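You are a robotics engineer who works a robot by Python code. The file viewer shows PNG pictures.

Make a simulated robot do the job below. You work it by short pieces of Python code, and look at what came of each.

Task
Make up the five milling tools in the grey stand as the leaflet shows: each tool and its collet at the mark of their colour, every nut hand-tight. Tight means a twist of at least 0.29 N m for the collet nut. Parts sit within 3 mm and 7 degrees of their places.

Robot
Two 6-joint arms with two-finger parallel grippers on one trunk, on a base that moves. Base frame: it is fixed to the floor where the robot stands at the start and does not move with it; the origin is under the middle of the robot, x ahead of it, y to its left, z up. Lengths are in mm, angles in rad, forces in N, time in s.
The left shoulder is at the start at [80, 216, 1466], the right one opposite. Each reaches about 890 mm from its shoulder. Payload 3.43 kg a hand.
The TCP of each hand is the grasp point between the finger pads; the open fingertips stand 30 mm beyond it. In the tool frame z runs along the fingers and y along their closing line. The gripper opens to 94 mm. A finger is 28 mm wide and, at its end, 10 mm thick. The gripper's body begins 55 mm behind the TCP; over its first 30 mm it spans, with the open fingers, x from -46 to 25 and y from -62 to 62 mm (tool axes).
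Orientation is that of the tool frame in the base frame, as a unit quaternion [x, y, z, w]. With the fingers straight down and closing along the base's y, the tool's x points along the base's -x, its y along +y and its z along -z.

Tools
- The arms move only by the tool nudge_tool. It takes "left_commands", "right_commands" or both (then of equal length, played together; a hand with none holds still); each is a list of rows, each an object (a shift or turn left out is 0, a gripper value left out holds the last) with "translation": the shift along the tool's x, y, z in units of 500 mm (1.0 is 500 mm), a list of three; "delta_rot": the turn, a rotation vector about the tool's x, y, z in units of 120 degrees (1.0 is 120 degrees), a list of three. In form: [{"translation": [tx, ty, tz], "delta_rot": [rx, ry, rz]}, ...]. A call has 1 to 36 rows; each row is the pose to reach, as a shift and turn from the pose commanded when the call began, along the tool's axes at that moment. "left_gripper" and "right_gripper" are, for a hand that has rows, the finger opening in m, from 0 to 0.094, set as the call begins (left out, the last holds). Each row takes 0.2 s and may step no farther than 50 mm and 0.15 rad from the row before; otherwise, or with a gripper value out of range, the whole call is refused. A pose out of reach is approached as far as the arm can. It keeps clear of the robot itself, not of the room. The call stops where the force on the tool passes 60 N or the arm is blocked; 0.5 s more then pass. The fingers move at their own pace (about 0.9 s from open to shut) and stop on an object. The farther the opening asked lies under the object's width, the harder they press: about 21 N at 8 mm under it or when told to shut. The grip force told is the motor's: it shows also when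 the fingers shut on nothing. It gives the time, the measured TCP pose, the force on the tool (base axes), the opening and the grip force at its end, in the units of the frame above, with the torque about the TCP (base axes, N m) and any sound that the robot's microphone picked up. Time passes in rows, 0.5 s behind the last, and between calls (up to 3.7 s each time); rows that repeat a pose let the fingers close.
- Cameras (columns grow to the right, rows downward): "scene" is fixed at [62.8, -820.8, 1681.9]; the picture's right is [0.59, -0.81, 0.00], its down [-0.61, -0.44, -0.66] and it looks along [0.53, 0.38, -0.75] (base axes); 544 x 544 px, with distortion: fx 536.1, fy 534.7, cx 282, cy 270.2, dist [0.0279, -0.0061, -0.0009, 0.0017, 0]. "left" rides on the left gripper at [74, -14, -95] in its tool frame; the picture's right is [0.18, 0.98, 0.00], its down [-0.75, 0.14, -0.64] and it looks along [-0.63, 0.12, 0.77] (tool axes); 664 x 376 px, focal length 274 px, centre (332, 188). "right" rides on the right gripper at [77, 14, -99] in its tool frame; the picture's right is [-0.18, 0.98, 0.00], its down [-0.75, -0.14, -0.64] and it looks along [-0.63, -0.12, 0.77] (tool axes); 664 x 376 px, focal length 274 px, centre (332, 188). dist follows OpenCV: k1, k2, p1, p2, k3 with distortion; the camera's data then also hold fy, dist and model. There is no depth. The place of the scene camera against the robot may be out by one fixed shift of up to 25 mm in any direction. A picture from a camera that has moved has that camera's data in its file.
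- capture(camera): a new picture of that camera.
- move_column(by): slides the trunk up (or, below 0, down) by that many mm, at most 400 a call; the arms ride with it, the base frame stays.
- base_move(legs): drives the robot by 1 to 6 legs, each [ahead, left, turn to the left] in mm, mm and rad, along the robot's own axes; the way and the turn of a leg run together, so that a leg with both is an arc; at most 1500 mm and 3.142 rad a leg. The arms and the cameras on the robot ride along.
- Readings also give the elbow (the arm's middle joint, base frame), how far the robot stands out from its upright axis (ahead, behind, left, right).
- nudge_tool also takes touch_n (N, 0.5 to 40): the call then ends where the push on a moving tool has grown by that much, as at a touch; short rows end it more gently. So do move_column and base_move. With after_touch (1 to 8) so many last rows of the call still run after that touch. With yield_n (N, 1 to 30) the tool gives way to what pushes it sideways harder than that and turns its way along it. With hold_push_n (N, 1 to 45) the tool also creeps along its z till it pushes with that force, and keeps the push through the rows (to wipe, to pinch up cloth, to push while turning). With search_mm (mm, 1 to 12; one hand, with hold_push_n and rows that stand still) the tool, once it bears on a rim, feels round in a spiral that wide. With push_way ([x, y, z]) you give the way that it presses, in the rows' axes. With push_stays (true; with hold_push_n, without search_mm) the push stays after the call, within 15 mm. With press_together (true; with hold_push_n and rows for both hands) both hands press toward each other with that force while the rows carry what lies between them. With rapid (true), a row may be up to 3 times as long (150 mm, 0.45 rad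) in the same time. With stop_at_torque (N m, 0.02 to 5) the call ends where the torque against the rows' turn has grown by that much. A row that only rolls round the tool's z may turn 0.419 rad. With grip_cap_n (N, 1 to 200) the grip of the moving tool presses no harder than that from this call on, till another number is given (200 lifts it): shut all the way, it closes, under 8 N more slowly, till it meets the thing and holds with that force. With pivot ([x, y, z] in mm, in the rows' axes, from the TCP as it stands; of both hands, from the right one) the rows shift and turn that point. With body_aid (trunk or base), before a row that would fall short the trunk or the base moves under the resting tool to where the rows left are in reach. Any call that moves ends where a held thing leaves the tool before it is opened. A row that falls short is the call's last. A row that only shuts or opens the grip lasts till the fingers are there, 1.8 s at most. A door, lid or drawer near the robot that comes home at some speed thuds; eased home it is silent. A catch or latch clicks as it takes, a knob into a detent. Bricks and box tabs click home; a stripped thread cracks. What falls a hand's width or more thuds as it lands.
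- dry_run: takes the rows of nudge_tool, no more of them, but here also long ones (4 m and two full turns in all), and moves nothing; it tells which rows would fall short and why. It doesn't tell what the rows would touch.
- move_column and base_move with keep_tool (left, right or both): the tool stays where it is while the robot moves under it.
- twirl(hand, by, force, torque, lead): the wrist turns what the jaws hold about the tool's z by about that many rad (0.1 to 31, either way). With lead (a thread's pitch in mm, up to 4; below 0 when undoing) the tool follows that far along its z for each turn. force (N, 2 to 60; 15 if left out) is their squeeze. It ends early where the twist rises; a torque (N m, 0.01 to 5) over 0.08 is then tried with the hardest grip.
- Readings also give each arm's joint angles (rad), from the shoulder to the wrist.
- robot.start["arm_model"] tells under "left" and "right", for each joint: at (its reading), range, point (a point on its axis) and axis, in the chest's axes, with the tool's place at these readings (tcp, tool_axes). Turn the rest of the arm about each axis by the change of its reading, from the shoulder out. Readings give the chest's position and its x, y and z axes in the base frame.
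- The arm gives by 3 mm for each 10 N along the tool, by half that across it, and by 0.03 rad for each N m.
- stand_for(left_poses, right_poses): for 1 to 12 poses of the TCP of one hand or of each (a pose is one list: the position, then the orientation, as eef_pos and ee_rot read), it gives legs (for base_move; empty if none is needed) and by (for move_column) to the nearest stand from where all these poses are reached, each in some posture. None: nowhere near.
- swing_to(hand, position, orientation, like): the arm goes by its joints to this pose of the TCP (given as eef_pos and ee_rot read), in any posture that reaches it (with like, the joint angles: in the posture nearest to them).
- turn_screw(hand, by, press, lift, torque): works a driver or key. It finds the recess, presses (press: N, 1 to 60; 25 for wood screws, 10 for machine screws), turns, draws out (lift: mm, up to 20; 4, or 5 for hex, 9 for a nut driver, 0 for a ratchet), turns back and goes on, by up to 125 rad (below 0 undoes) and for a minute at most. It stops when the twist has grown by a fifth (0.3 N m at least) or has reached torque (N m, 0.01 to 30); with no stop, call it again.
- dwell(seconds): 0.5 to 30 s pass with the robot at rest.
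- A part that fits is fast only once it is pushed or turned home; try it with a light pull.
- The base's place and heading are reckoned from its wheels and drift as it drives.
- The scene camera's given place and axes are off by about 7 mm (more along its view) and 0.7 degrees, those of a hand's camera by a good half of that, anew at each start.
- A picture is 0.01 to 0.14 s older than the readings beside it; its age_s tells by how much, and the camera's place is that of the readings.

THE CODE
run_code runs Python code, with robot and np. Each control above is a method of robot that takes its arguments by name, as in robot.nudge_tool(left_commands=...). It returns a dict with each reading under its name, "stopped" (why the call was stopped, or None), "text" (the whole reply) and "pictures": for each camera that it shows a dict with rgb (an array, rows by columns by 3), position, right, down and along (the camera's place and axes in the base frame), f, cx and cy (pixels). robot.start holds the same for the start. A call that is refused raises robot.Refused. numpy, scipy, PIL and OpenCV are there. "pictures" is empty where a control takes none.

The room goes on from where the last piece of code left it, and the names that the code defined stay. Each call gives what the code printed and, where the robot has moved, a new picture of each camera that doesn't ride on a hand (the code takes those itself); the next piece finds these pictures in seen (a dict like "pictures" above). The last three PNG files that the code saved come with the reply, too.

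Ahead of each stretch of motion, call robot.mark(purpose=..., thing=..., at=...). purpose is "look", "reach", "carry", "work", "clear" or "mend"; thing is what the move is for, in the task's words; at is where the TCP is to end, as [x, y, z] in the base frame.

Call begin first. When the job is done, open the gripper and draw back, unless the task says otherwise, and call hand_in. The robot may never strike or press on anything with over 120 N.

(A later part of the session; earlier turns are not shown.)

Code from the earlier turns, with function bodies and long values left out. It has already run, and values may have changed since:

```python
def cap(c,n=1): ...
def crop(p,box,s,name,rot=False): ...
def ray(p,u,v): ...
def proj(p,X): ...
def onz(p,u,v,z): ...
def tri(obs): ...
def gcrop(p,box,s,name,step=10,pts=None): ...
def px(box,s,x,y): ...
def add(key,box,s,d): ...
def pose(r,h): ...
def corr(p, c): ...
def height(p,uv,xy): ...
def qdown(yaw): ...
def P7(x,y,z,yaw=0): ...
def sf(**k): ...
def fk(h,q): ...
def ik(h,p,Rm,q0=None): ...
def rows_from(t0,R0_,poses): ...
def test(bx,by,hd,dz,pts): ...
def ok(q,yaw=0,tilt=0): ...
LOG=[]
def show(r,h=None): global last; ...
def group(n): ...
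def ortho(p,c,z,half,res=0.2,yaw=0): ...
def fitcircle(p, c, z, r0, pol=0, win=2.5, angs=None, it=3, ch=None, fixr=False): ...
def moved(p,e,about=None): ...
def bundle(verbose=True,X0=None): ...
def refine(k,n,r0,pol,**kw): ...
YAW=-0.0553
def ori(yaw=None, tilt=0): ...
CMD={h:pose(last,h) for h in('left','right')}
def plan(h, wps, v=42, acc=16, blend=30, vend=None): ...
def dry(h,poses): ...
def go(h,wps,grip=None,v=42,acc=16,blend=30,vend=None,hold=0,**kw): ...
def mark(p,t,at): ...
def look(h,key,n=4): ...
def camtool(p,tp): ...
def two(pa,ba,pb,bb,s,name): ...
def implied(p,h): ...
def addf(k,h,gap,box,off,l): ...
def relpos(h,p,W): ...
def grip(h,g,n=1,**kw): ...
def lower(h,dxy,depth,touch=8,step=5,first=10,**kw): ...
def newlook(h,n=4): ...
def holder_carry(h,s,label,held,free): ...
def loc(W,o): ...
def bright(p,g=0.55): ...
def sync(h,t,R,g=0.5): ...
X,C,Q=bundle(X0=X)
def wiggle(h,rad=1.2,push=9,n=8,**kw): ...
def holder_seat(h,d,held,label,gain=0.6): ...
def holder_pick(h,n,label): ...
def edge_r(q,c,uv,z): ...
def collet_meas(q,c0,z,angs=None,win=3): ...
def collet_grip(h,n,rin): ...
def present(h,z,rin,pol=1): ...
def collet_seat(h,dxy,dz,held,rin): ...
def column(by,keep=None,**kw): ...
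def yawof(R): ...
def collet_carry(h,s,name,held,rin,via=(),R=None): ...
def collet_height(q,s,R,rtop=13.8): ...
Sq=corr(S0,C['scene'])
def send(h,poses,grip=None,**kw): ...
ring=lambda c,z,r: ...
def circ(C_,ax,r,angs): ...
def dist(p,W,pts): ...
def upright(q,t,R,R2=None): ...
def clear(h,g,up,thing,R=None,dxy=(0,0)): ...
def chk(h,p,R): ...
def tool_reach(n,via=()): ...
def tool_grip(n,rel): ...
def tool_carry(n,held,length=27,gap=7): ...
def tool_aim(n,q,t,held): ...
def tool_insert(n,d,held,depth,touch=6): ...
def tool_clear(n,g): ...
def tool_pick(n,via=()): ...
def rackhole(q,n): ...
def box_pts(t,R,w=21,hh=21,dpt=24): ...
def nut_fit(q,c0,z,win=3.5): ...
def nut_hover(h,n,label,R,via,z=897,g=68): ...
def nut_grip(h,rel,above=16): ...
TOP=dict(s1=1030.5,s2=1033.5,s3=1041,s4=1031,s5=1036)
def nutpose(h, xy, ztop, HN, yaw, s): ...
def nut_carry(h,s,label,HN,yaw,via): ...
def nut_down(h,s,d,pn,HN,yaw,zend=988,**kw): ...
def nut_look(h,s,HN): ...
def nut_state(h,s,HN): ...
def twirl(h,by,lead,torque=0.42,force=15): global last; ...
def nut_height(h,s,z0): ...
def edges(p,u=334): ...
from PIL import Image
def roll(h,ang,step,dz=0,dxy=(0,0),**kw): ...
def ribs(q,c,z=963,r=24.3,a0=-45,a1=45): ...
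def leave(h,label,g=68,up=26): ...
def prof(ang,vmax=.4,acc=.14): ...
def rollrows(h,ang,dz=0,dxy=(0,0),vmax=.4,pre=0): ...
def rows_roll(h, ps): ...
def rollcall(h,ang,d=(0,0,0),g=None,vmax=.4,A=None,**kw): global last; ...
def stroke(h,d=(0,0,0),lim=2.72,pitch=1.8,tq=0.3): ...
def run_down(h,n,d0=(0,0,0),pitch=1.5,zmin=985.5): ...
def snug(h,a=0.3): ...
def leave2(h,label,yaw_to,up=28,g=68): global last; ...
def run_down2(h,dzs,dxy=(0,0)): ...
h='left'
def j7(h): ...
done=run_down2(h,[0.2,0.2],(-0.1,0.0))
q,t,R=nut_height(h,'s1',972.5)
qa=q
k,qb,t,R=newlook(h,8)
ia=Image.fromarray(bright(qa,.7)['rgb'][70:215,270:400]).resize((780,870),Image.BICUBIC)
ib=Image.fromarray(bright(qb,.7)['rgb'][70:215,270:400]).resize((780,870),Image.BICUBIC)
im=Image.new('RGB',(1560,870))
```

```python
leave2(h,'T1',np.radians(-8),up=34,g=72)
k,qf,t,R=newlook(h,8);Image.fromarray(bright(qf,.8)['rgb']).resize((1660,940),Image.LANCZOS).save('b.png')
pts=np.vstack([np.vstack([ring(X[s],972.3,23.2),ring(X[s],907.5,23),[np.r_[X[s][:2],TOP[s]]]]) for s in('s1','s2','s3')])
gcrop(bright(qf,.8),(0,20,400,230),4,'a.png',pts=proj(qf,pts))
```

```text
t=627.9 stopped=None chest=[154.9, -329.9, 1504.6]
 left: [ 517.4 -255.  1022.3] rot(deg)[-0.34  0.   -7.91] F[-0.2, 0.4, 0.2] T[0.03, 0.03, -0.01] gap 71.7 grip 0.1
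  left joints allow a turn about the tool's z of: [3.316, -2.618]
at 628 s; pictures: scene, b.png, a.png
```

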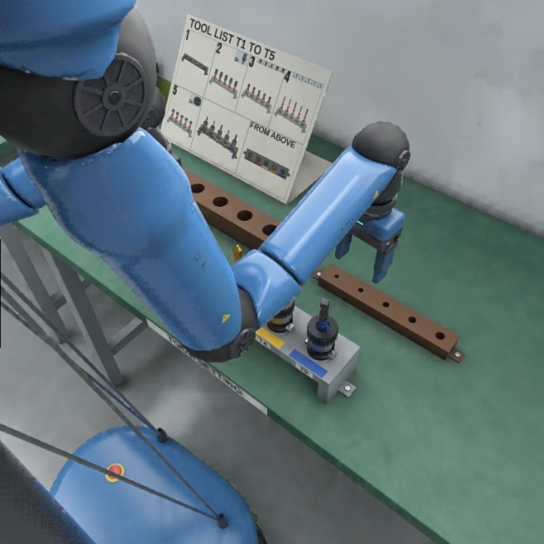

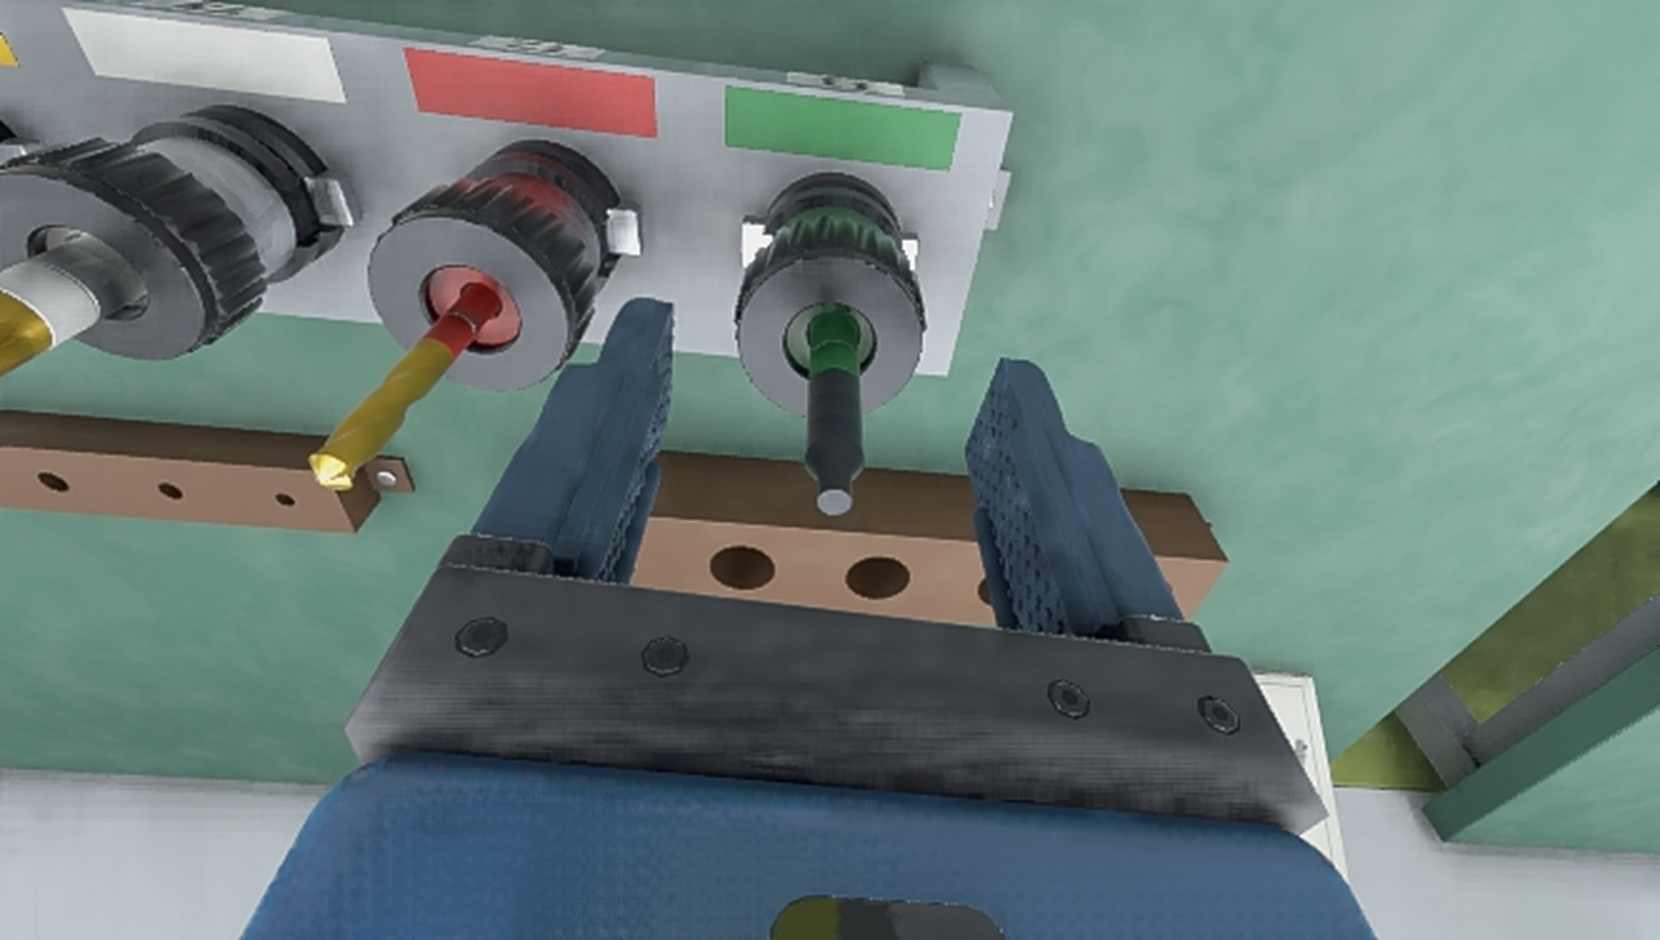

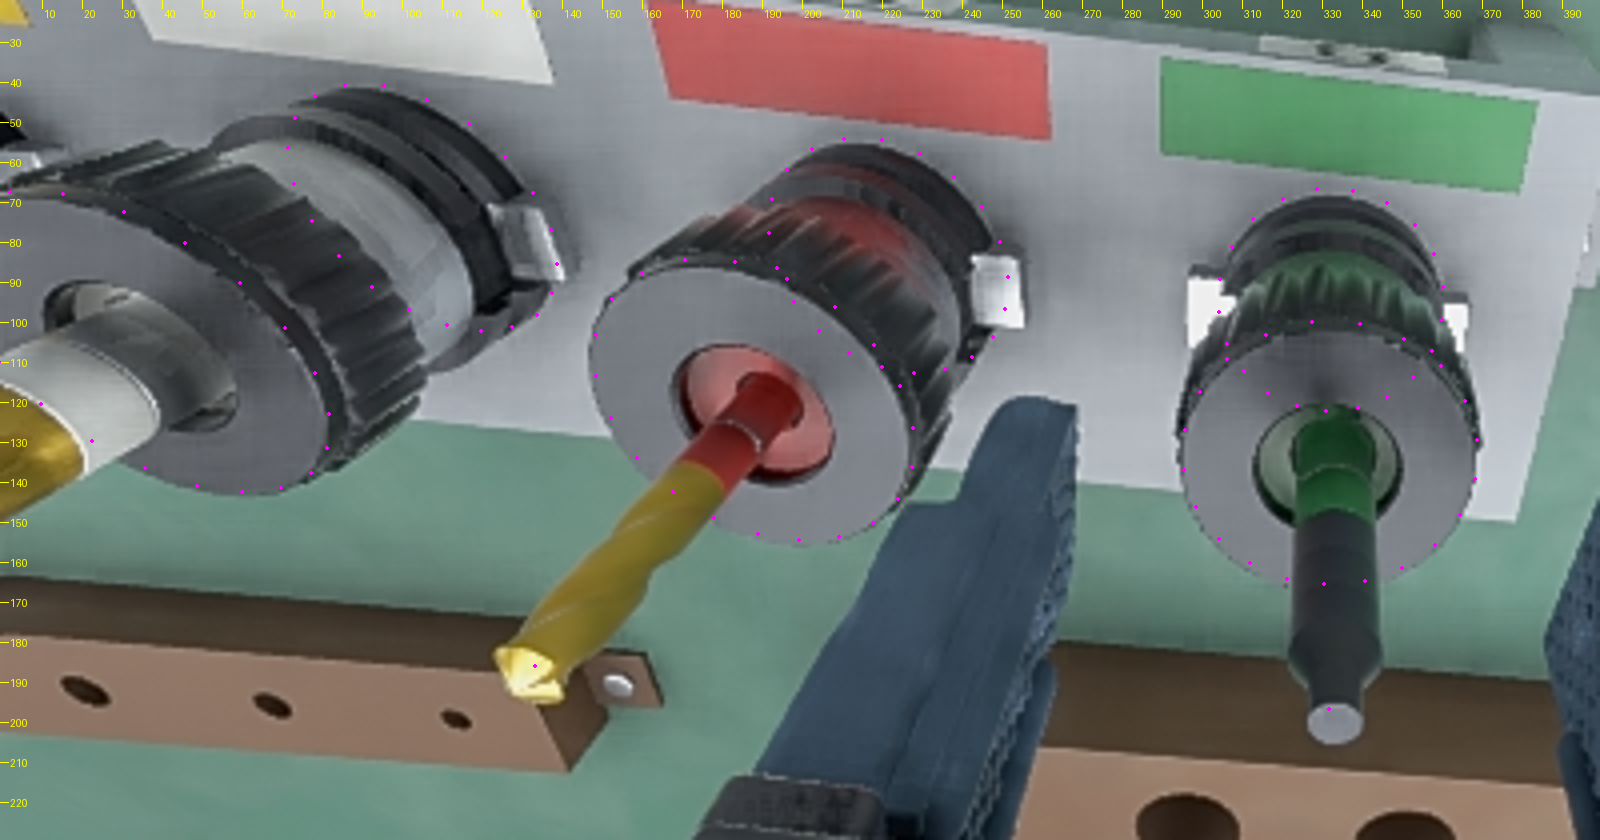

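```python
p0,R=CMD[h];e=np.array([600,-110,1035.]);mark('clear','collet nut of T1',e)
go(h,[(p0+[75,-6,4],None),(e,ori(np.radians(-3)))],blend=32)
s=cap('scene',8);S2=dict(Sq);S2['rgb']=s['rgb']
pts=np.vstack([np.vstack([ring(X[k_],972.3,23.2),[np.r_[X[k_][:2],TOP[k_]]]]) for k_ in('s3','s4','s5')])
gcrop(S2,(215,230,365,400),7,'a.png',pts=proj(S2,pts))
az=np.degrees(np.arctan2(*(qb['position'][:2]-X['s1'][:2])[::-1]))
cf=fitcircle(qb,X['s1'],907.5,23,1,angs=np.arange(-50,-5,3)+az,fixr=True,win=4);print(cf[0]-X['s1'],cf[1:])
c=X['s1'].copy();c[:2]=implied(qb,'left')[0][:2] if False else cf[0][:2]
A=np.radians(np.degrees(YAW)-90+np.array([-30,-25,-20,-15,0,15,20,25,30]))
pts=np.c_[c[0]+23*np.cos(A),c[1]+23*np.sin(A),np.full(len(A),907.5)]
gcrop(bright(qb,.6),(285,65,365,125),14,'b.png',pts=proj(qb,pts))
print(last['text'])
```

```text
t=629.9 left [ 599.6 -109.2 1035.6] F[-0.2, 0.3, -0.4] T[0.03, 0.01, -0.02] gap 71.7 grip 0.0 chestz 1504.6 m-c [-0.4  0.8  0.6] [-0.23  0.01 -0.09] 
[0.42 1.68 0.01] (23, 0.04245932176808864, 15)
t: 629.9
left_eef_pos: [599.6, -109.2, 1035.6]
left_ee_rot: [0.027, 1.0, -0.002, 0.0]
left_wrist_force: [-0.2, 0.3, -0.4]
left_ft_torque: [0.03, 0.01, -0.02]
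left_finger_gap: 71.7
left_grasp_force: 0.0
left_joint angles: [0.014, 0.063, 0.0, 1.927, 0.005, -1.99, -0.066]
left_elbow: [292.0, -115.5, 1146.7]
right_eef_pos: [625.6, -598.5, 1026.5]
right_ee_rot: [0.07, 0.998, 0.0, -0.001]
right_wrist_force: [-1.0, 0.4, -0.7]
right_ft_torque: [0.02, -0.02, 0.0]
right_finger_gap: 67.7
right_grasp_force: 0.1
right_joint angles: [0.136, 0.133, 0.0, 1.806, 0.002, -1.944, 0.002]
right_elbow: [319.4, -555.3, 1149.4]
left joints allow a turn about the tool's z of: [2.793, -2.967]
trunk travel left (down, up): [-836.0, 4.0]
robot x, y, heading: [155.0, -330.6, -0.005]
stands out: [518.0, 380.0, 360.0, 362.0]
chest position: [154.8, -329.6, 1504.6]
chest axes: [[1.0, 0.0005, -0.0001], [-0.0005, 1.0, -0.0002], [0.0001, 0.0002, 1.0]]
at 630 s; pictures: scene, a.png, b.png
```

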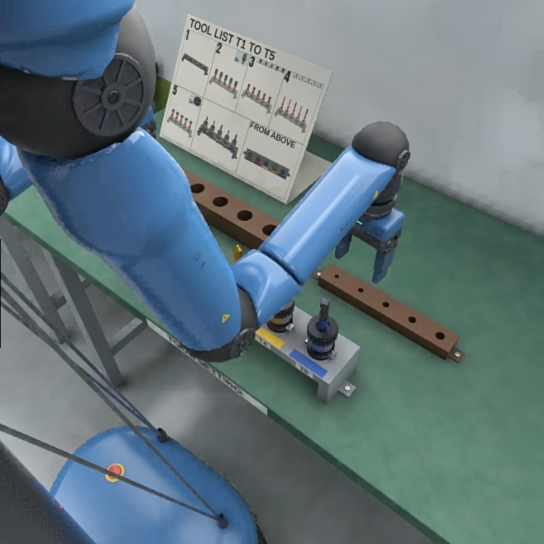

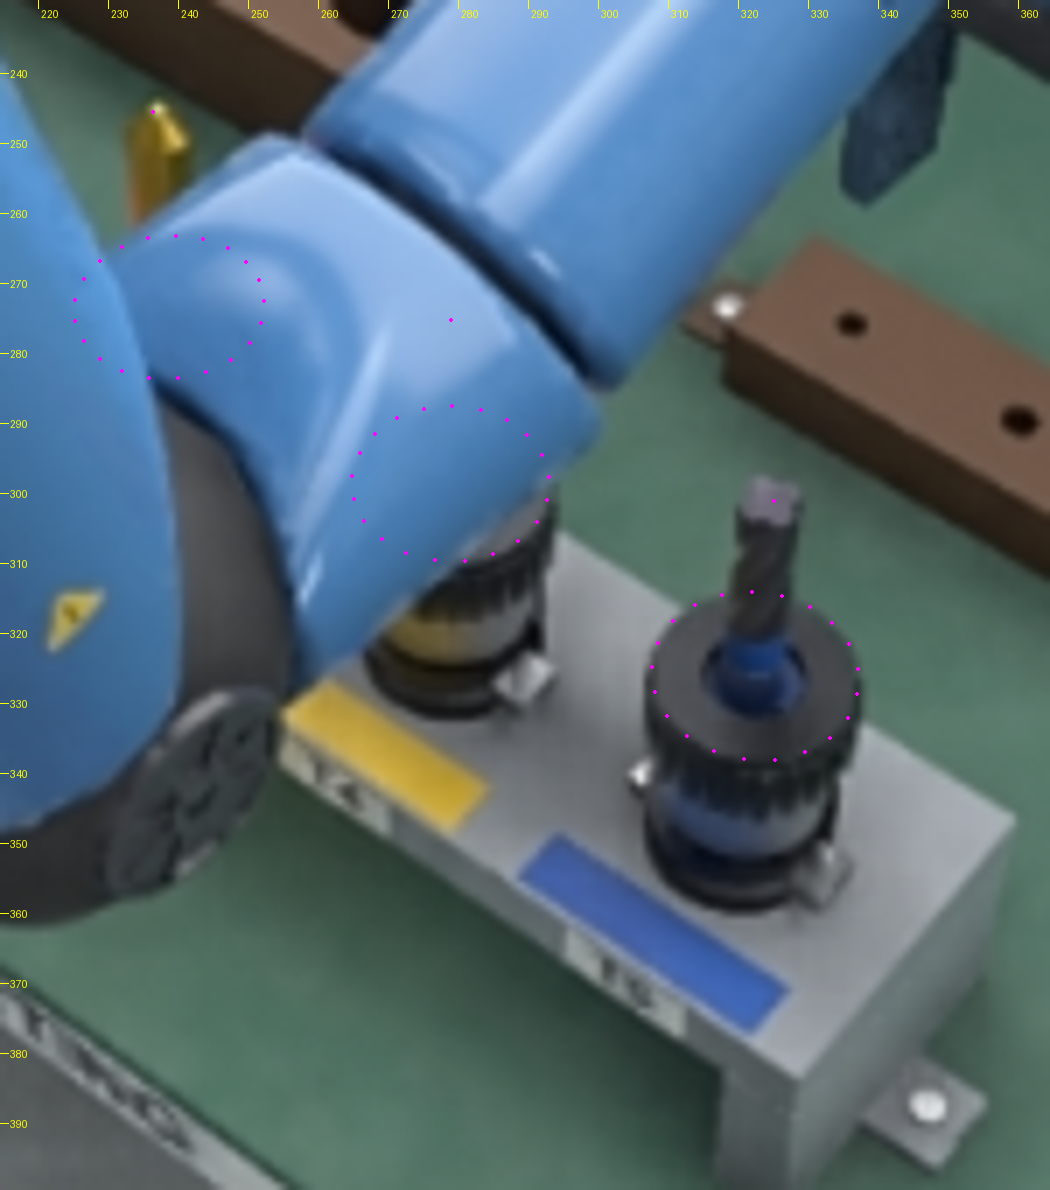

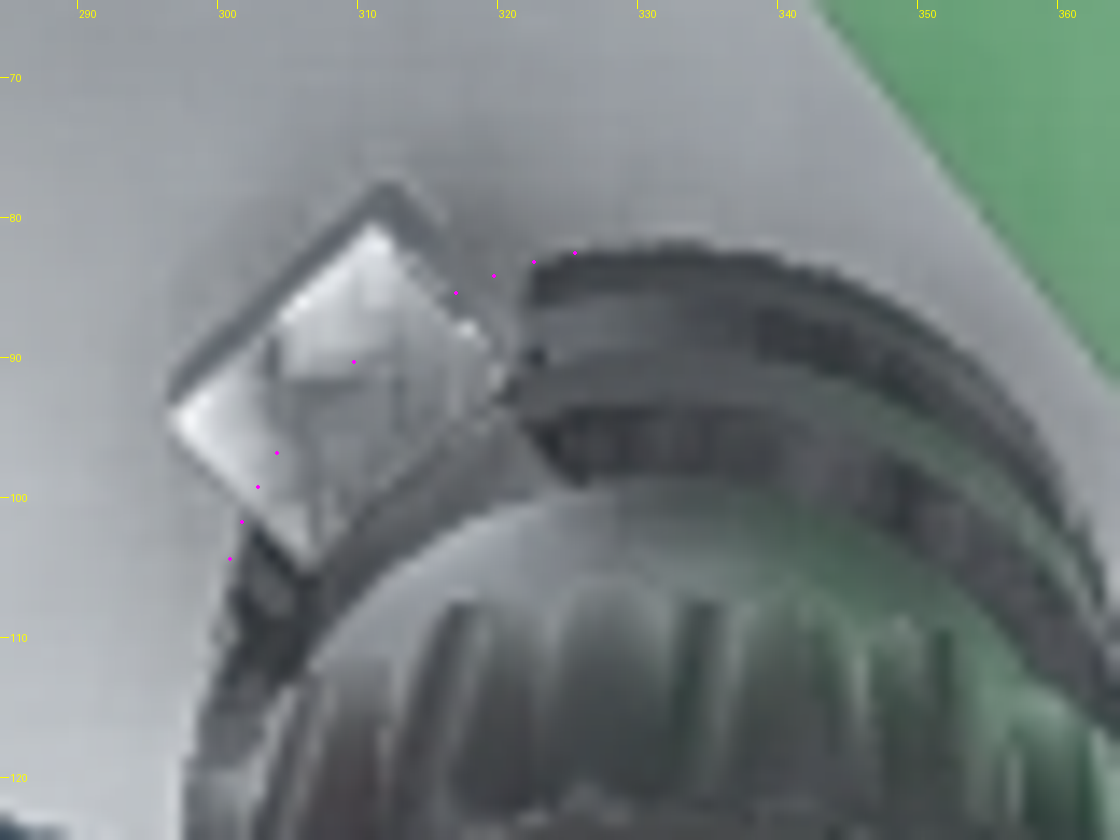

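```python
import re
hits=[(r.get('t'),l) for r in LOG for l in r['text'].split('\n') if re.search('sound|crack|thud|click|heard|left the tool',l)]
print(len(LOG),hits)
print(max(np.linalg.norm(r[k+'_wrist_force']) for r in LOG for k in('left','right') if k+'_wrist_force' in r))
```

```text
198 []
9.129074432821763
at 630 s; pictures: none, as the robot has not moved
```

Request:
hand_in()

```text
Handed in.
```

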